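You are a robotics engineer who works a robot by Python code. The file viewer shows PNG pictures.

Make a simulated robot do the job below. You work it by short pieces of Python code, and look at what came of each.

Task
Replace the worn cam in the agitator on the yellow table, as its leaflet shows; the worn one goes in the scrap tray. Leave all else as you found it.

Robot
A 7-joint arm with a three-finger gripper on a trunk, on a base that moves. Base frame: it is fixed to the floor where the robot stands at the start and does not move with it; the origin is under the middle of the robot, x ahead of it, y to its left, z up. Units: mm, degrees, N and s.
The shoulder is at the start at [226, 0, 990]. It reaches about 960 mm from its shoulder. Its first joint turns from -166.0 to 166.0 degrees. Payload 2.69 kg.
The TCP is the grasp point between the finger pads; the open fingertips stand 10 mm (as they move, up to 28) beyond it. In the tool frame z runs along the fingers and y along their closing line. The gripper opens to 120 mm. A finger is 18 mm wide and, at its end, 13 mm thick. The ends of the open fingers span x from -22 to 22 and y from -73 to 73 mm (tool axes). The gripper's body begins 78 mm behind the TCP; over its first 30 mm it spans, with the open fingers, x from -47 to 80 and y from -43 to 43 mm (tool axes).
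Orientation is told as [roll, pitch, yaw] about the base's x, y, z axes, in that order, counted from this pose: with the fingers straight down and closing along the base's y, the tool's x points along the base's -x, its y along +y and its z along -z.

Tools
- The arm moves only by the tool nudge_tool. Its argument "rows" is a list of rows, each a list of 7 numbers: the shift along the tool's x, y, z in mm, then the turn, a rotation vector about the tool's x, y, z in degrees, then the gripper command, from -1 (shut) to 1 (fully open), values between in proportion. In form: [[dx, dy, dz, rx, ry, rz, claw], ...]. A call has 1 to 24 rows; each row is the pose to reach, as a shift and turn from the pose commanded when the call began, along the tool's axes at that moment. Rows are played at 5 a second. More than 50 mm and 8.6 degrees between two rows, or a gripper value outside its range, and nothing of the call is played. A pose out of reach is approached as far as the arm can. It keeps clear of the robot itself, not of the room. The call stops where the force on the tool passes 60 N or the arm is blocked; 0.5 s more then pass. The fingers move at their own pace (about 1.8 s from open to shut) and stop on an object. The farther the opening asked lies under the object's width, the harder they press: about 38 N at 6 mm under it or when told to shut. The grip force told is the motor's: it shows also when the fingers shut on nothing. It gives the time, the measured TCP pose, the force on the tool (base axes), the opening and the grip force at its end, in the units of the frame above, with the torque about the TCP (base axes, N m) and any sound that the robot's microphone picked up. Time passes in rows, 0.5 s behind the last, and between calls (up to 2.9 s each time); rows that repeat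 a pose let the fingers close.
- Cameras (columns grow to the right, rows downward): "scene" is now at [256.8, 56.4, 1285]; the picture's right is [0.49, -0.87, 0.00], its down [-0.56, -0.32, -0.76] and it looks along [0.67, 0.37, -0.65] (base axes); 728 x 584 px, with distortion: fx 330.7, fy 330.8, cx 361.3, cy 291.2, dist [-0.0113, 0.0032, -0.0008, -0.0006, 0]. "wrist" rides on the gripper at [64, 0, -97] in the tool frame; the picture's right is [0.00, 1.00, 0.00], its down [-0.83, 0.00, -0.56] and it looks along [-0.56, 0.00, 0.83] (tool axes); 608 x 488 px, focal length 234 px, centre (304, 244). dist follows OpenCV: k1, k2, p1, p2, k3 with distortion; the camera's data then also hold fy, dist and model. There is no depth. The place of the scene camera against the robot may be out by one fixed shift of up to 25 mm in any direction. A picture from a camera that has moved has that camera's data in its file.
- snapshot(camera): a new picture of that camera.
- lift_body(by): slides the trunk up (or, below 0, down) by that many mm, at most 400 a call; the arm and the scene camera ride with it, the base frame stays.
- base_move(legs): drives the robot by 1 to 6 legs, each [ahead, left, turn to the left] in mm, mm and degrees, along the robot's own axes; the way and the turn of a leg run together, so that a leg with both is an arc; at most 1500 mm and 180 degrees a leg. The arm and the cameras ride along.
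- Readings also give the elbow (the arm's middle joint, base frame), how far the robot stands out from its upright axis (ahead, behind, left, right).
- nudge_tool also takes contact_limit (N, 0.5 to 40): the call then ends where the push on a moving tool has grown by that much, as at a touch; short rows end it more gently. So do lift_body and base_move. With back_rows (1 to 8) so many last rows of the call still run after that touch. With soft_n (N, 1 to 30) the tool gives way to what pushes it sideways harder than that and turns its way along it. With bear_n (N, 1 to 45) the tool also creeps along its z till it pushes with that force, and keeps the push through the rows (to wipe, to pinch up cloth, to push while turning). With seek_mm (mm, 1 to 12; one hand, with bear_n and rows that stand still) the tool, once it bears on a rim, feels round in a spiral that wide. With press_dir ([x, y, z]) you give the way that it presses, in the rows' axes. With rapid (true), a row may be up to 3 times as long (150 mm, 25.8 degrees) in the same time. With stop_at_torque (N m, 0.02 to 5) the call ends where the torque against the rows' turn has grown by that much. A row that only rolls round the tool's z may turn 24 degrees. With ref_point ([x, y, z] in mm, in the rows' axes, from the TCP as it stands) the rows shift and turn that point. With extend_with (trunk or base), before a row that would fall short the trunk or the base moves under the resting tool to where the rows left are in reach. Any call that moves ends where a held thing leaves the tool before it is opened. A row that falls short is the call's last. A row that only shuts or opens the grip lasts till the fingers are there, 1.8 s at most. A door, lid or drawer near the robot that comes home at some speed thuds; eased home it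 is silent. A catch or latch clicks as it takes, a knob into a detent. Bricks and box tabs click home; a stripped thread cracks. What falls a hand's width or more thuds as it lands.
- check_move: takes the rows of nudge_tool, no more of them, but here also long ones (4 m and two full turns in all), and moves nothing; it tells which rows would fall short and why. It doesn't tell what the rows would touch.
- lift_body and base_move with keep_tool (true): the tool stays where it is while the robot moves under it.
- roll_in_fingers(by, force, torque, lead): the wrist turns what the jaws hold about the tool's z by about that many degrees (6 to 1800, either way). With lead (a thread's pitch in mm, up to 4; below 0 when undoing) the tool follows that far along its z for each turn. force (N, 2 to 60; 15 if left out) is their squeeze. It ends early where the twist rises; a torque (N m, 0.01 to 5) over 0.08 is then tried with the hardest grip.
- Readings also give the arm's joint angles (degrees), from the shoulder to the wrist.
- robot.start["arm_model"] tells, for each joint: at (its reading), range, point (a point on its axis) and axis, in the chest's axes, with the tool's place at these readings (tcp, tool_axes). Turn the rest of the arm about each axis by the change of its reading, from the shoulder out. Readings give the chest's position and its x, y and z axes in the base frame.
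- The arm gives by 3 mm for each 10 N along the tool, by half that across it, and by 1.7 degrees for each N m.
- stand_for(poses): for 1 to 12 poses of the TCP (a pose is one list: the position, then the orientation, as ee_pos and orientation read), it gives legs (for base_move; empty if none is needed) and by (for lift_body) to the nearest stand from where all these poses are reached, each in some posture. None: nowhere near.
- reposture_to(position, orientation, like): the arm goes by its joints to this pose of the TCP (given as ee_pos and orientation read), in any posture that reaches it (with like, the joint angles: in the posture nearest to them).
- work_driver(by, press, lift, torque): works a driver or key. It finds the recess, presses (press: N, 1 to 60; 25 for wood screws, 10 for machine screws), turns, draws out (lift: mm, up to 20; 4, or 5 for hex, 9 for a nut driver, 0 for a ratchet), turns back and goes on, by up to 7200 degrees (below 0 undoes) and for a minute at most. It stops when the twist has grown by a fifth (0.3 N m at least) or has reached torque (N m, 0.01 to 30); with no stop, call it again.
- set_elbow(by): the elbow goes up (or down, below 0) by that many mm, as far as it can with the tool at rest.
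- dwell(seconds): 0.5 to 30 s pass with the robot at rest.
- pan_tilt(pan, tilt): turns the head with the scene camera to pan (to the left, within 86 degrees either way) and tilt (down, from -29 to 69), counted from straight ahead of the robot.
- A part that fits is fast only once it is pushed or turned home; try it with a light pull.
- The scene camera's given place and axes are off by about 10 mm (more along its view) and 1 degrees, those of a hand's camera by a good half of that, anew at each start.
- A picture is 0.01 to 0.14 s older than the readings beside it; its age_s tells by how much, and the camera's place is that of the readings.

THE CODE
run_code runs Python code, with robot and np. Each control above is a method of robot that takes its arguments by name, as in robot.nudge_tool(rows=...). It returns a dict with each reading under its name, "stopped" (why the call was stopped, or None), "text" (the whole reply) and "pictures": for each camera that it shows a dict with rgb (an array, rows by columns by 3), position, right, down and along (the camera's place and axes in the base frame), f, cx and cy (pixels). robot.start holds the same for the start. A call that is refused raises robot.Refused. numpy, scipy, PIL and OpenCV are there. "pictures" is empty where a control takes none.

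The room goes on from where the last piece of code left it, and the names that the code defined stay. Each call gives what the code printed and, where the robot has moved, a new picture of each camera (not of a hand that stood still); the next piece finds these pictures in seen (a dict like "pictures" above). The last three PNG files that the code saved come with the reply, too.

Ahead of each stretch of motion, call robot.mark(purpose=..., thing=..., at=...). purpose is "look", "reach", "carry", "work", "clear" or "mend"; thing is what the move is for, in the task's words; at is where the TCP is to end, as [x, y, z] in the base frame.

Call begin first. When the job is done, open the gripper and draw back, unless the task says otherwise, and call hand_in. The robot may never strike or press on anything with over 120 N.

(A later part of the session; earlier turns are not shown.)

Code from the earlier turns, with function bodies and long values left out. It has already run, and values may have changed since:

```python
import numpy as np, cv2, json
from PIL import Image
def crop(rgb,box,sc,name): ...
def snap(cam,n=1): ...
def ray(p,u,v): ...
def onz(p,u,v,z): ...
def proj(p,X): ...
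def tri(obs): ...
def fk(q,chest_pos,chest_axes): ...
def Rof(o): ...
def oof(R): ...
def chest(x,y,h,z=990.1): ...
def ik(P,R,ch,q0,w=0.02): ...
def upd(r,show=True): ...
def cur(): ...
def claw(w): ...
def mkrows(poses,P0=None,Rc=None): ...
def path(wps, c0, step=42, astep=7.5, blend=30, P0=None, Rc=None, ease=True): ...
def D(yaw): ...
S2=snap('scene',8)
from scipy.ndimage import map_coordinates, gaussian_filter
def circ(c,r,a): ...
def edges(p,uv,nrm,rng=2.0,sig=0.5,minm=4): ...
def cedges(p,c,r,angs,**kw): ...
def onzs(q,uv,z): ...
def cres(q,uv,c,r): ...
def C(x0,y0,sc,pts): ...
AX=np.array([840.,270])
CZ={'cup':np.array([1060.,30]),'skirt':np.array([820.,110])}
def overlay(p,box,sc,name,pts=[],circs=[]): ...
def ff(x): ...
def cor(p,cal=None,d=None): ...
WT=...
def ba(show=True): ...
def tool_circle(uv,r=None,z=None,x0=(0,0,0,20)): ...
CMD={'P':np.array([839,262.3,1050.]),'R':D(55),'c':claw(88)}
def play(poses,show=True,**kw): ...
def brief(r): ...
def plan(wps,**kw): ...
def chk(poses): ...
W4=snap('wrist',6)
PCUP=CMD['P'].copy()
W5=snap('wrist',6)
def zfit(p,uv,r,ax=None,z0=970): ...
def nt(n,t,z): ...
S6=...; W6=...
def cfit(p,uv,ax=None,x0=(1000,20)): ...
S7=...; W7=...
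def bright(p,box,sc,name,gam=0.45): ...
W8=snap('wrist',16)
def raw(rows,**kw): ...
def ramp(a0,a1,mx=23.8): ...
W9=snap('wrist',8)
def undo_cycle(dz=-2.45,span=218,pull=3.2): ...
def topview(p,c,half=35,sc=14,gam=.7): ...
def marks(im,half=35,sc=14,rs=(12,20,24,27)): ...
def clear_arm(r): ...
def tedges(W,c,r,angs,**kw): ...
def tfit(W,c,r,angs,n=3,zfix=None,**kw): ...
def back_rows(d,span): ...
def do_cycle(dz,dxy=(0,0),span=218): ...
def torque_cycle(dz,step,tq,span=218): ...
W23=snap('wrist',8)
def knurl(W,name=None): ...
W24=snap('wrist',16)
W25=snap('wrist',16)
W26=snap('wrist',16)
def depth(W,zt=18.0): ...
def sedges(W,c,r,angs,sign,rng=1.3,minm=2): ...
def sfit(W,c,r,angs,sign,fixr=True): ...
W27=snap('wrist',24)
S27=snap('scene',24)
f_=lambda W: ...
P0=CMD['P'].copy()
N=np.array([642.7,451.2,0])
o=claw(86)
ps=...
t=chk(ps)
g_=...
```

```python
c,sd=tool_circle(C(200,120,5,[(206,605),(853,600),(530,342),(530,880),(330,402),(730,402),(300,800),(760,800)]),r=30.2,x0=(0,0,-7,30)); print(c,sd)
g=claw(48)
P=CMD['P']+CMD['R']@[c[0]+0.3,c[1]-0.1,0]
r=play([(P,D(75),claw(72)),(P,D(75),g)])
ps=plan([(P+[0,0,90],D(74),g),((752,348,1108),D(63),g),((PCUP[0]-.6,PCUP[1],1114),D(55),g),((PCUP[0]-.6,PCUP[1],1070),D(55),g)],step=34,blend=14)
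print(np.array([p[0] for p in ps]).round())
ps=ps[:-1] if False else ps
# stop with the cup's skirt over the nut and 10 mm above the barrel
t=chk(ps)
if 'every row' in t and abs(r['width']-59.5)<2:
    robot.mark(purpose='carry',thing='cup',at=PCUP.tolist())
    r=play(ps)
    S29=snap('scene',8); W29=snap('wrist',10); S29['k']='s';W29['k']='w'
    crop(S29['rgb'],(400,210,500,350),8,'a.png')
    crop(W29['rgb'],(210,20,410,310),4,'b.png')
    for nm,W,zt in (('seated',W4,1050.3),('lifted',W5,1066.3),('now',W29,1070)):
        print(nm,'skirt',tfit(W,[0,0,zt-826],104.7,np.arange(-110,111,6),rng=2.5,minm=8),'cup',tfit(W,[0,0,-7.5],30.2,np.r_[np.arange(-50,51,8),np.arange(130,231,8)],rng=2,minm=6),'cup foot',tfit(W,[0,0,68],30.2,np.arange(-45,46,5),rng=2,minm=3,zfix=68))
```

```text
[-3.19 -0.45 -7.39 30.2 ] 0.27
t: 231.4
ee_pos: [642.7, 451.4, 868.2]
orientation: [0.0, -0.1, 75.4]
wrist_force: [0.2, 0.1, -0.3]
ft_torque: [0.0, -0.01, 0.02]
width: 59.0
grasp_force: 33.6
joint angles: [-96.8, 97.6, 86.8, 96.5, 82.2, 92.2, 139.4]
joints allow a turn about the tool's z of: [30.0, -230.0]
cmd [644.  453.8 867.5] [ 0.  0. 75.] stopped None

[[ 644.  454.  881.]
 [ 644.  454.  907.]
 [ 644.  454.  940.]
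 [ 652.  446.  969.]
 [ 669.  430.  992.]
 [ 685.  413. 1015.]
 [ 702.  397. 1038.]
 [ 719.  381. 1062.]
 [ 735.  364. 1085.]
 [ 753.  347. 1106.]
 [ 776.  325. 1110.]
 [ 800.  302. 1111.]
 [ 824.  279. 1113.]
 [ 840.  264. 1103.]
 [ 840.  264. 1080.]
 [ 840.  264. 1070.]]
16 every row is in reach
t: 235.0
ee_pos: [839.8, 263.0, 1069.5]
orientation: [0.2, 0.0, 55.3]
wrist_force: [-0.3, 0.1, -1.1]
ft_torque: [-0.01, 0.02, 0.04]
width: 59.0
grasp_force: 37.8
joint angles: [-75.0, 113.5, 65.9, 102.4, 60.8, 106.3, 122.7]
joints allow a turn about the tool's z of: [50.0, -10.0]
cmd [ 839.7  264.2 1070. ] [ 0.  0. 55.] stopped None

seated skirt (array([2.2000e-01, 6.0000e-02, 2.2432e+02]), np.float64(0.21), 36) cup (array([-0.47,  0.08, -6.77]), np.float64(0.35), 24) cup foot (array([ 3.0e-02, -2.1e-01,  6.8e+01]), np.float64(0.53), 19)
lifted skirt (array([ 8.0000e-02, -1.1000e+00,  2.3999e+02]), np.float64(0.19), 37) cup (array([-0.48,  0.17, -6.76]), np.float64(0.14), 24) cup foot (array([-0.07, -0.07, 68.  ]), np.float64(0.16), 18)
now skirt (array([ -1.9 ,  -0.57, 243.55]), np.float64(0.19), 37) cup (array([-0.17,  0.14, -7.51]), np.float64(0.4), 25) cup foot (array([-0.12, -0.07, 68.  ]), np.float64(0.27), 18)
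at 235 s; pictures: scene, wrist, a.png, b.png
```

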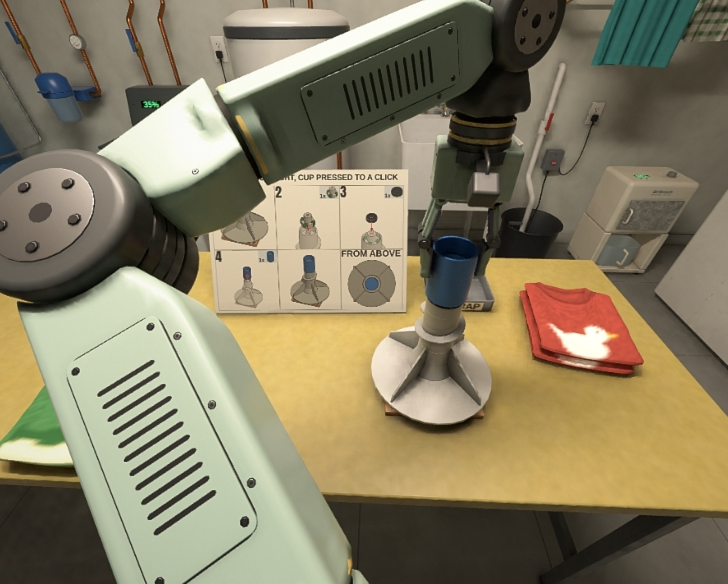

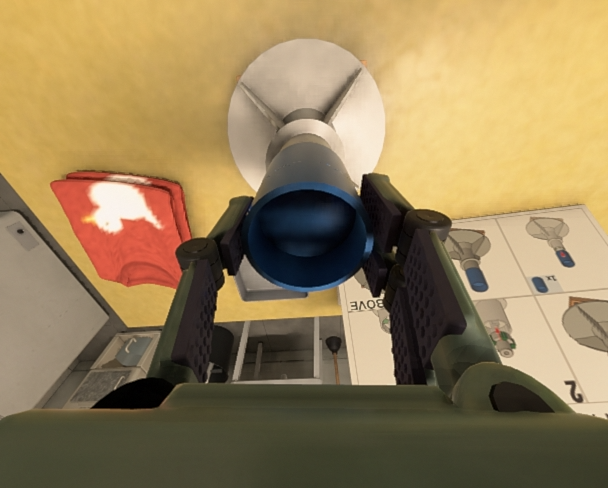

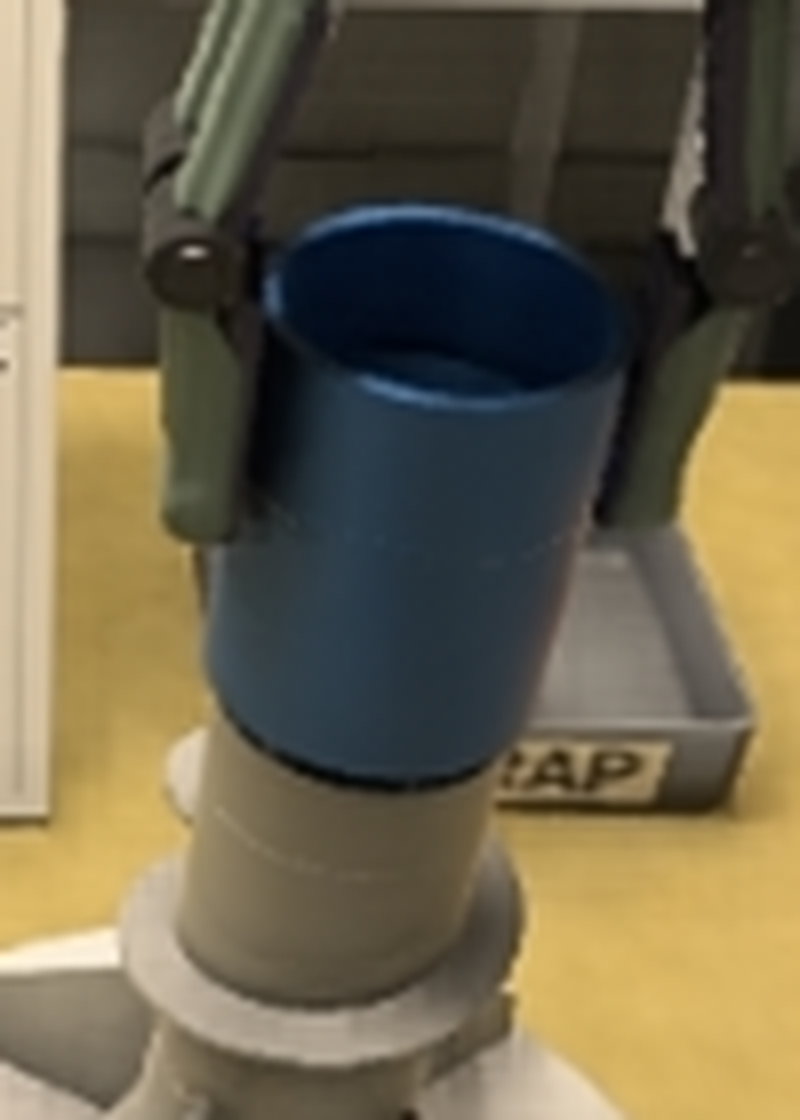

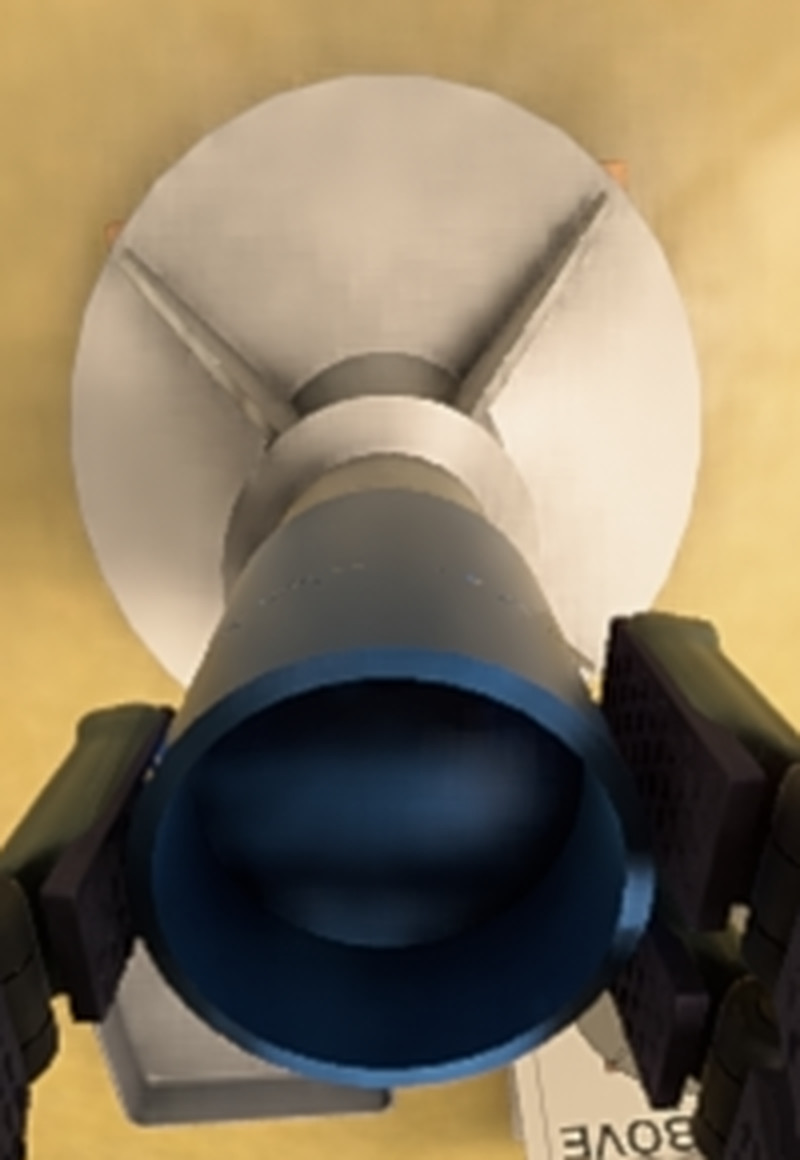

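```python
PC=CMD['P']+CMD['R']@[-1.4,-0.2,0]; print(PC)
zs=[1068,1065,1062.5,1060,1058,1056,1054,1052,1050,1048.5]
r=play([(np.array([PC[0],PC[1],z]),D(55),g) for z in zs],contact_limit=7)
if r['stopped']: CMD['P']=np.array([PC[0],PC[1],r['ee_pos'][2]]); CMD['R']=D(55)
S30=snap('scene',8); W30=snap('wrist',10)
crop(S30['rgb'],(400,210,500,350),8,'a.png')
print('skirt',tfit(W30,[0,0,r['ee_pos'][2]-826],104.7,np.arange(-110,111,6),rng=2.5,minm=8))
```

```text
[ 840.68606322  265.21614728 1070.        ]
t: 237.4
ee_pos: [840.4, 263.5, 1050.5]
orientation: [0.1, 0.0, 55.3]
wrist_force: [0.2, -2.8, 4.8]
ft_torque: [-0.01, -0.02, -0.03]
width: 59.0
grasp_force: 37.9
joint angles: [-75.2, 111.9, 67.4, 104.3, 62.3, 104.7, 122.2]
joints allow a turn about the tool's z of: [50.0, -20.0]
heard: snap
cmd [ 840.7  265.2 1048.5] [ 0.  0. 55.] stopped None

skirt (array([-4.6000e-01,  7.0000e-02,  2.2384e+02]), np.float64(0.2), 36)
at 237 s; pictures: scene, wrist, a.png
```

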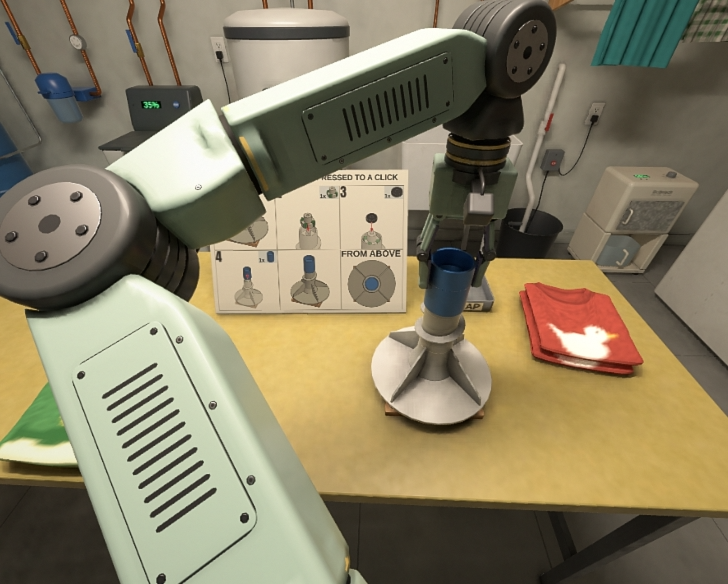

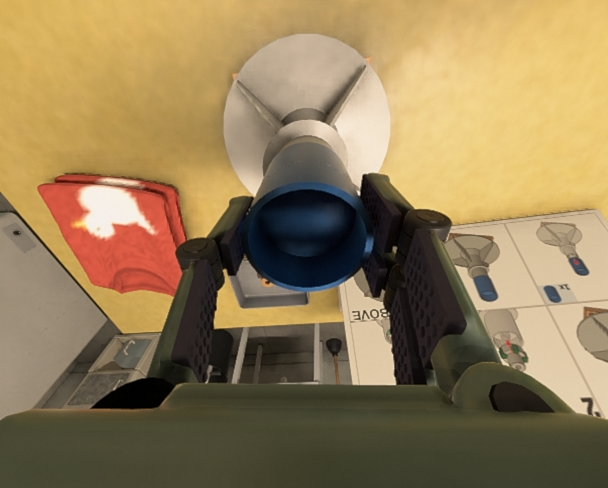

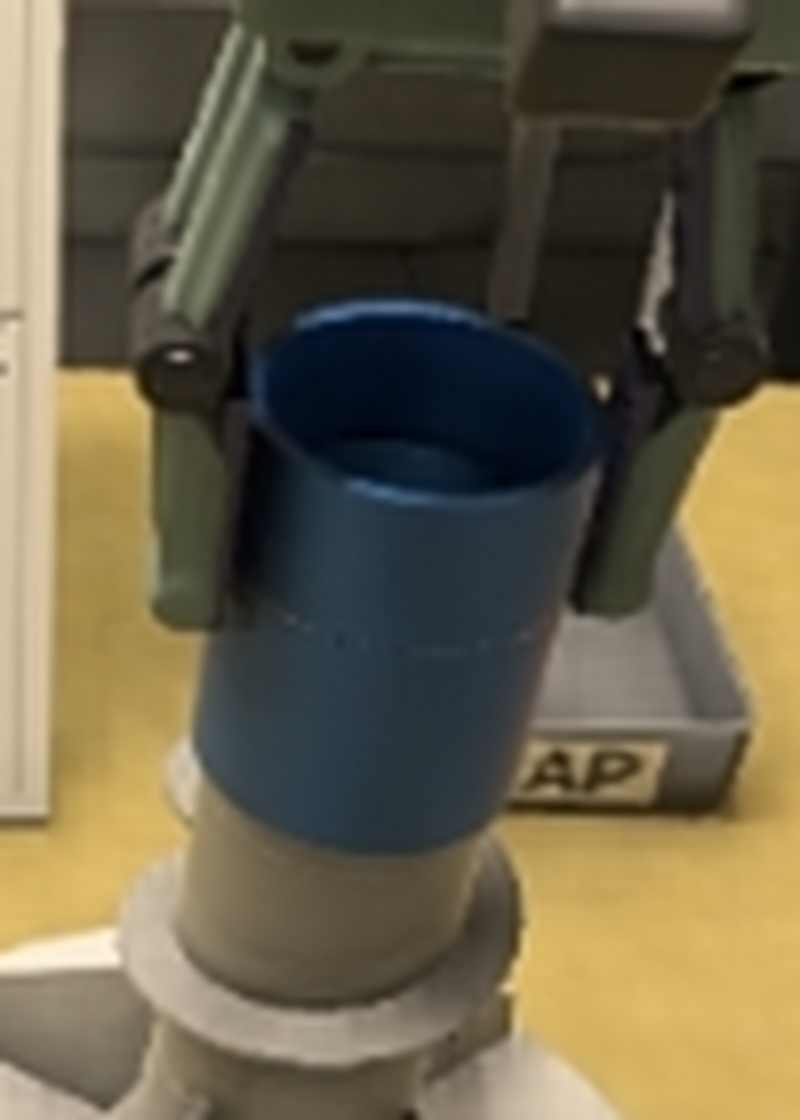

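```python
robot.mark(purpose='work',thing='cup',at=[PC[0],PC[1],1050])
Q=lambda z:(np.array([PC[0],PC[1]-.3,z]),D(55),g)
r=play([Q(1046.5),Q(1046.5),Q(1049.5),Q(1051.8),Q(1051.8),Q(1051.8)])
W31=snap('wrist',10); print('skirt',tfit(W31,[0,0,224],104.7,np.arange(-110,111,6),rng=2.5,minm=8))
```

```text
t: 238.7
ee_pos: [840.5, 263.5, 1050.5]
orientation: [0.1, 0.0, 55.3]
wrist_force: [-0.8, -2.6, -2.1]
mean force: [-1.5, -3.21, -3.02]
ft_torque: [-0.02, -0.04, 0.0]
width: 59.0
grasp_force: 38.3
joint angles: [-75.2, 111.9, 67.3, 104.3, 62.3, 104.8, 122.2]
joints allow a turn about the tool's z of: [50.0, -20.0]
cmd [ 840.7  264.9 1051.8] [ 0.  0. 55.] stopped None

skirt (array([-6.5000e-01,  1.1000e-01,  2.2394e+02]), np.float64(0.21), 36)
at 239 s; pictures: scene, wrist
```

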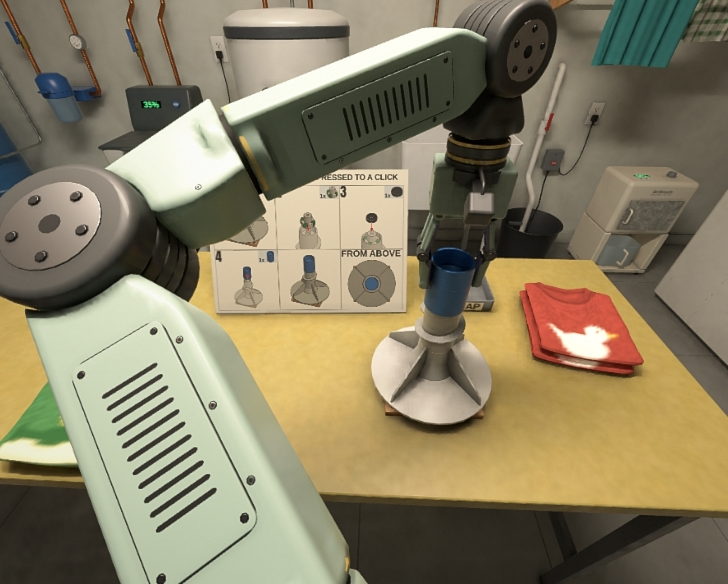

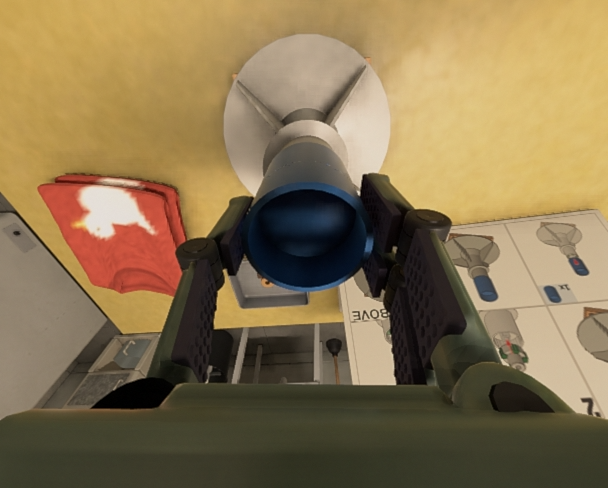

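```python
end=np.array([790.,165,1118])
robot.mark(purpose='clear',thing='cup',at=end.tolist())
P0=np.array([PC[0],PC[1]-.5,1050.3])
r=play([(P0,D(55),g),(P0,D(55),claw(92))],show=False); print(r['wrist_force'],r.get('heard'))
ps=plan([(P0+[0,0,55],D(55),claw(110)),(end,D(55),1)],step=32,blend=20)
t=chk(ps)
if 'every row' in t:
    r=play(ps)
    SE=snap('scene',8); WE=snap('wrist',8); SE['k']='s'; WE['k']='w'
    g_=lambda S:np.array(Image.fromarray(S['rgb']).crop((350,235,510,440)).resize((720,922),Image.LANCZOS))
    Image.fromarray(np.hstack([g_(S2),g_(SE)])).save('a.png')
    crop(WE['rgb'],(200,90,440,340),5,'b.png')
    print('cup top',cfit(WE,cedges(WE,[*AX,CZ['cup'][0]],30.2,np.arange(0,360,10),rng=2,minm=12),x0=(1057,30)),CZ['cup'])
```

```text
[-0.4, -0.2, -0.3] None
8 every row is in reach
t: 241.8
ee_pos: [791.4, 162.2, 1116.1]
orientation: [0.0, -0.4, 55.4]
wrist_force: [0.1, 0.2, 0.2]
ft_torque: [0.03, 0.06, 0.02]
width: 117.9
grasp_force: 0.1
joint angles: [-79.3, 113.3, 50.0, 114.3, 49.8, 111.9, 107.7]
joints allow a turn about the tool's z of: [60.0, 0.0]
cmd [ 790.  165. 1118.] [ 0.  0. 55.] stopped None

cup top (array([1057. ,   29.2]), np.float64(0.58)) [1057.20156249   30.17331769]
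at 242 s; pictures: scene, wrist, a.png, b.png
```

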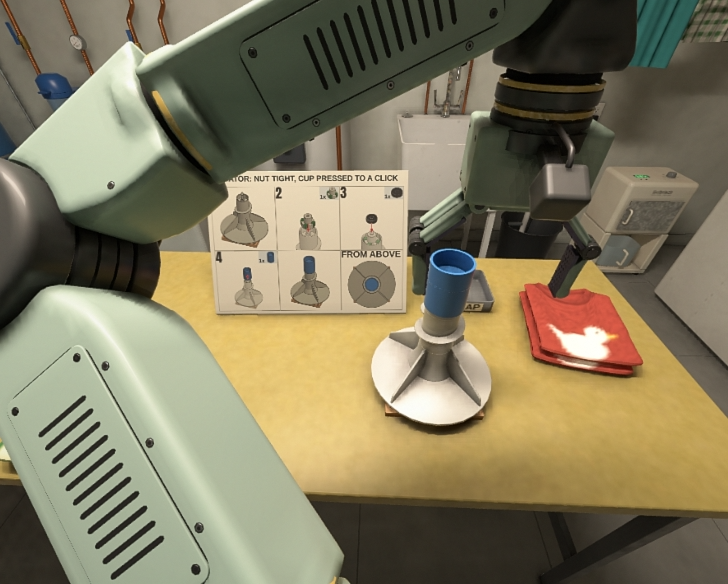

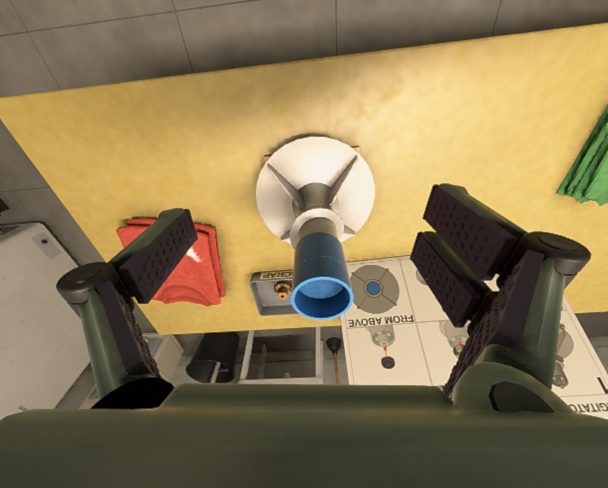

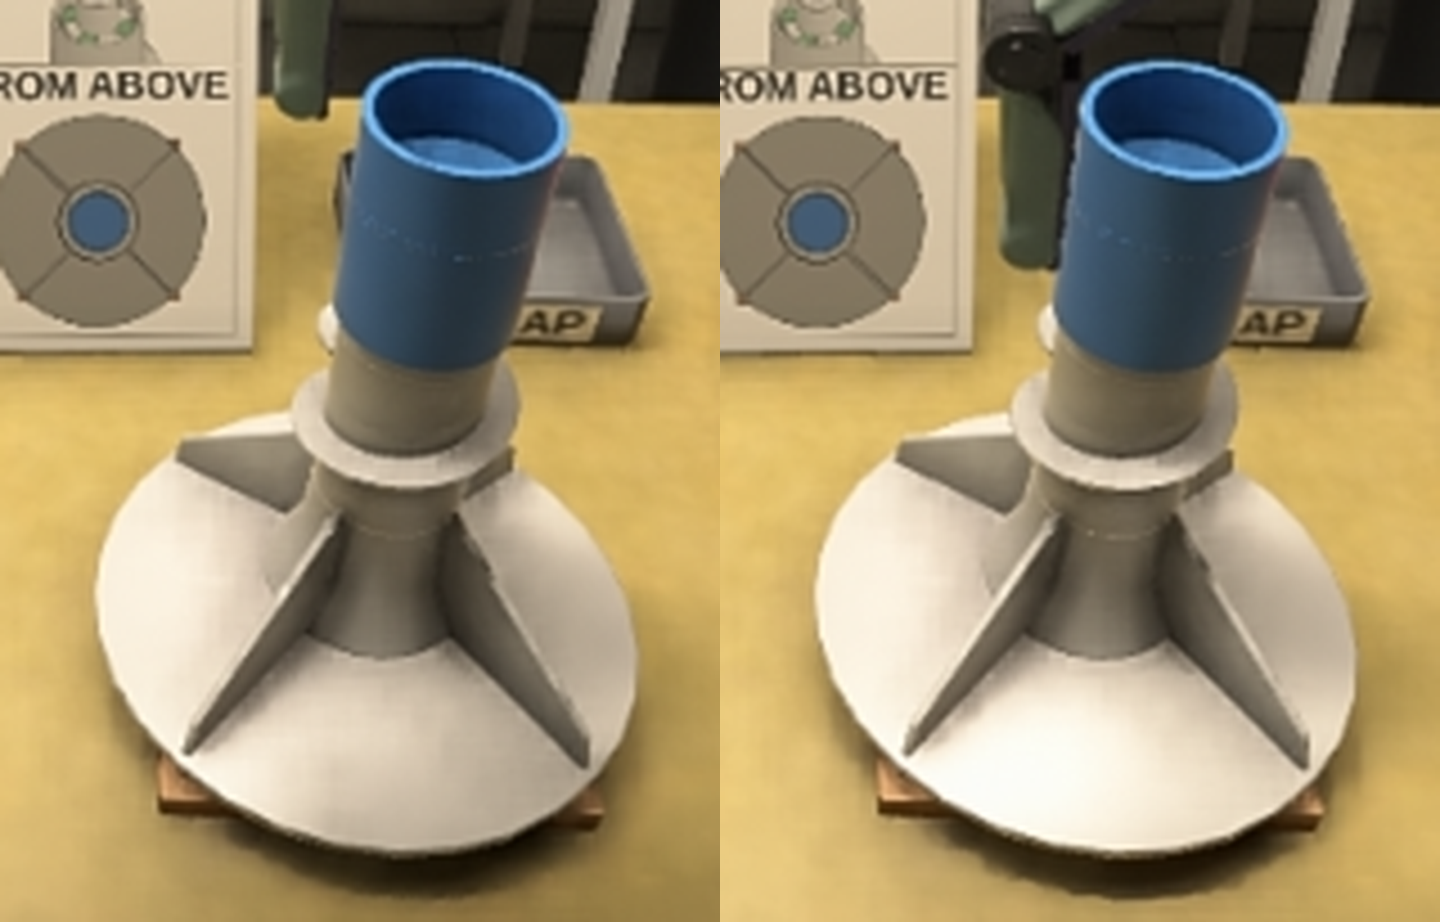

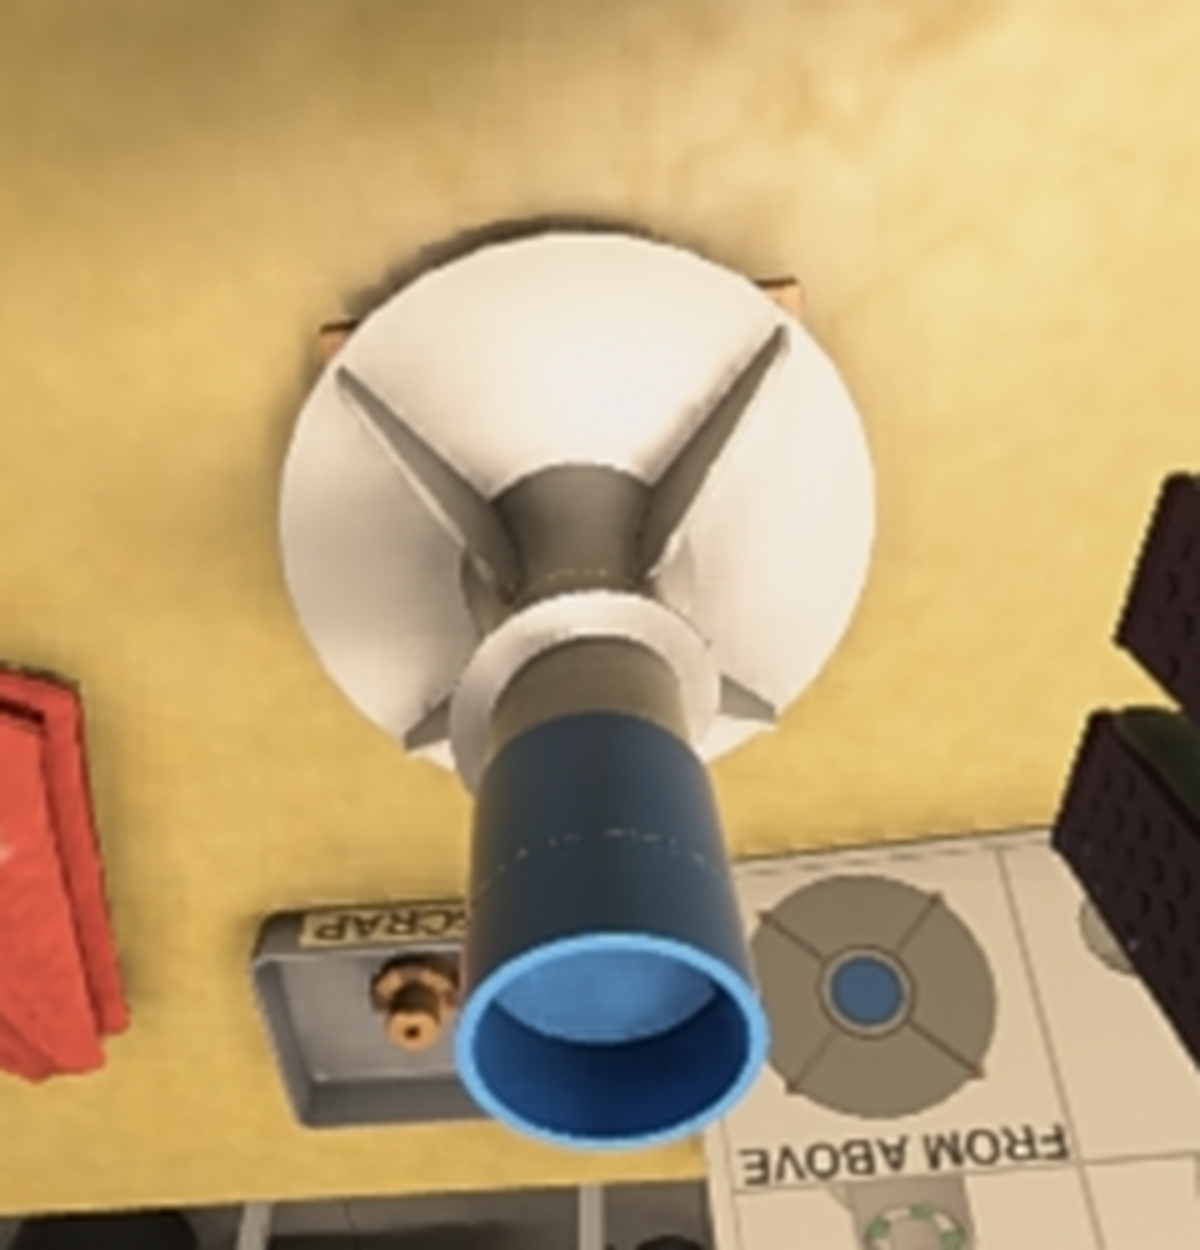

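Request:
hand_in()

```text
Handed in.
```

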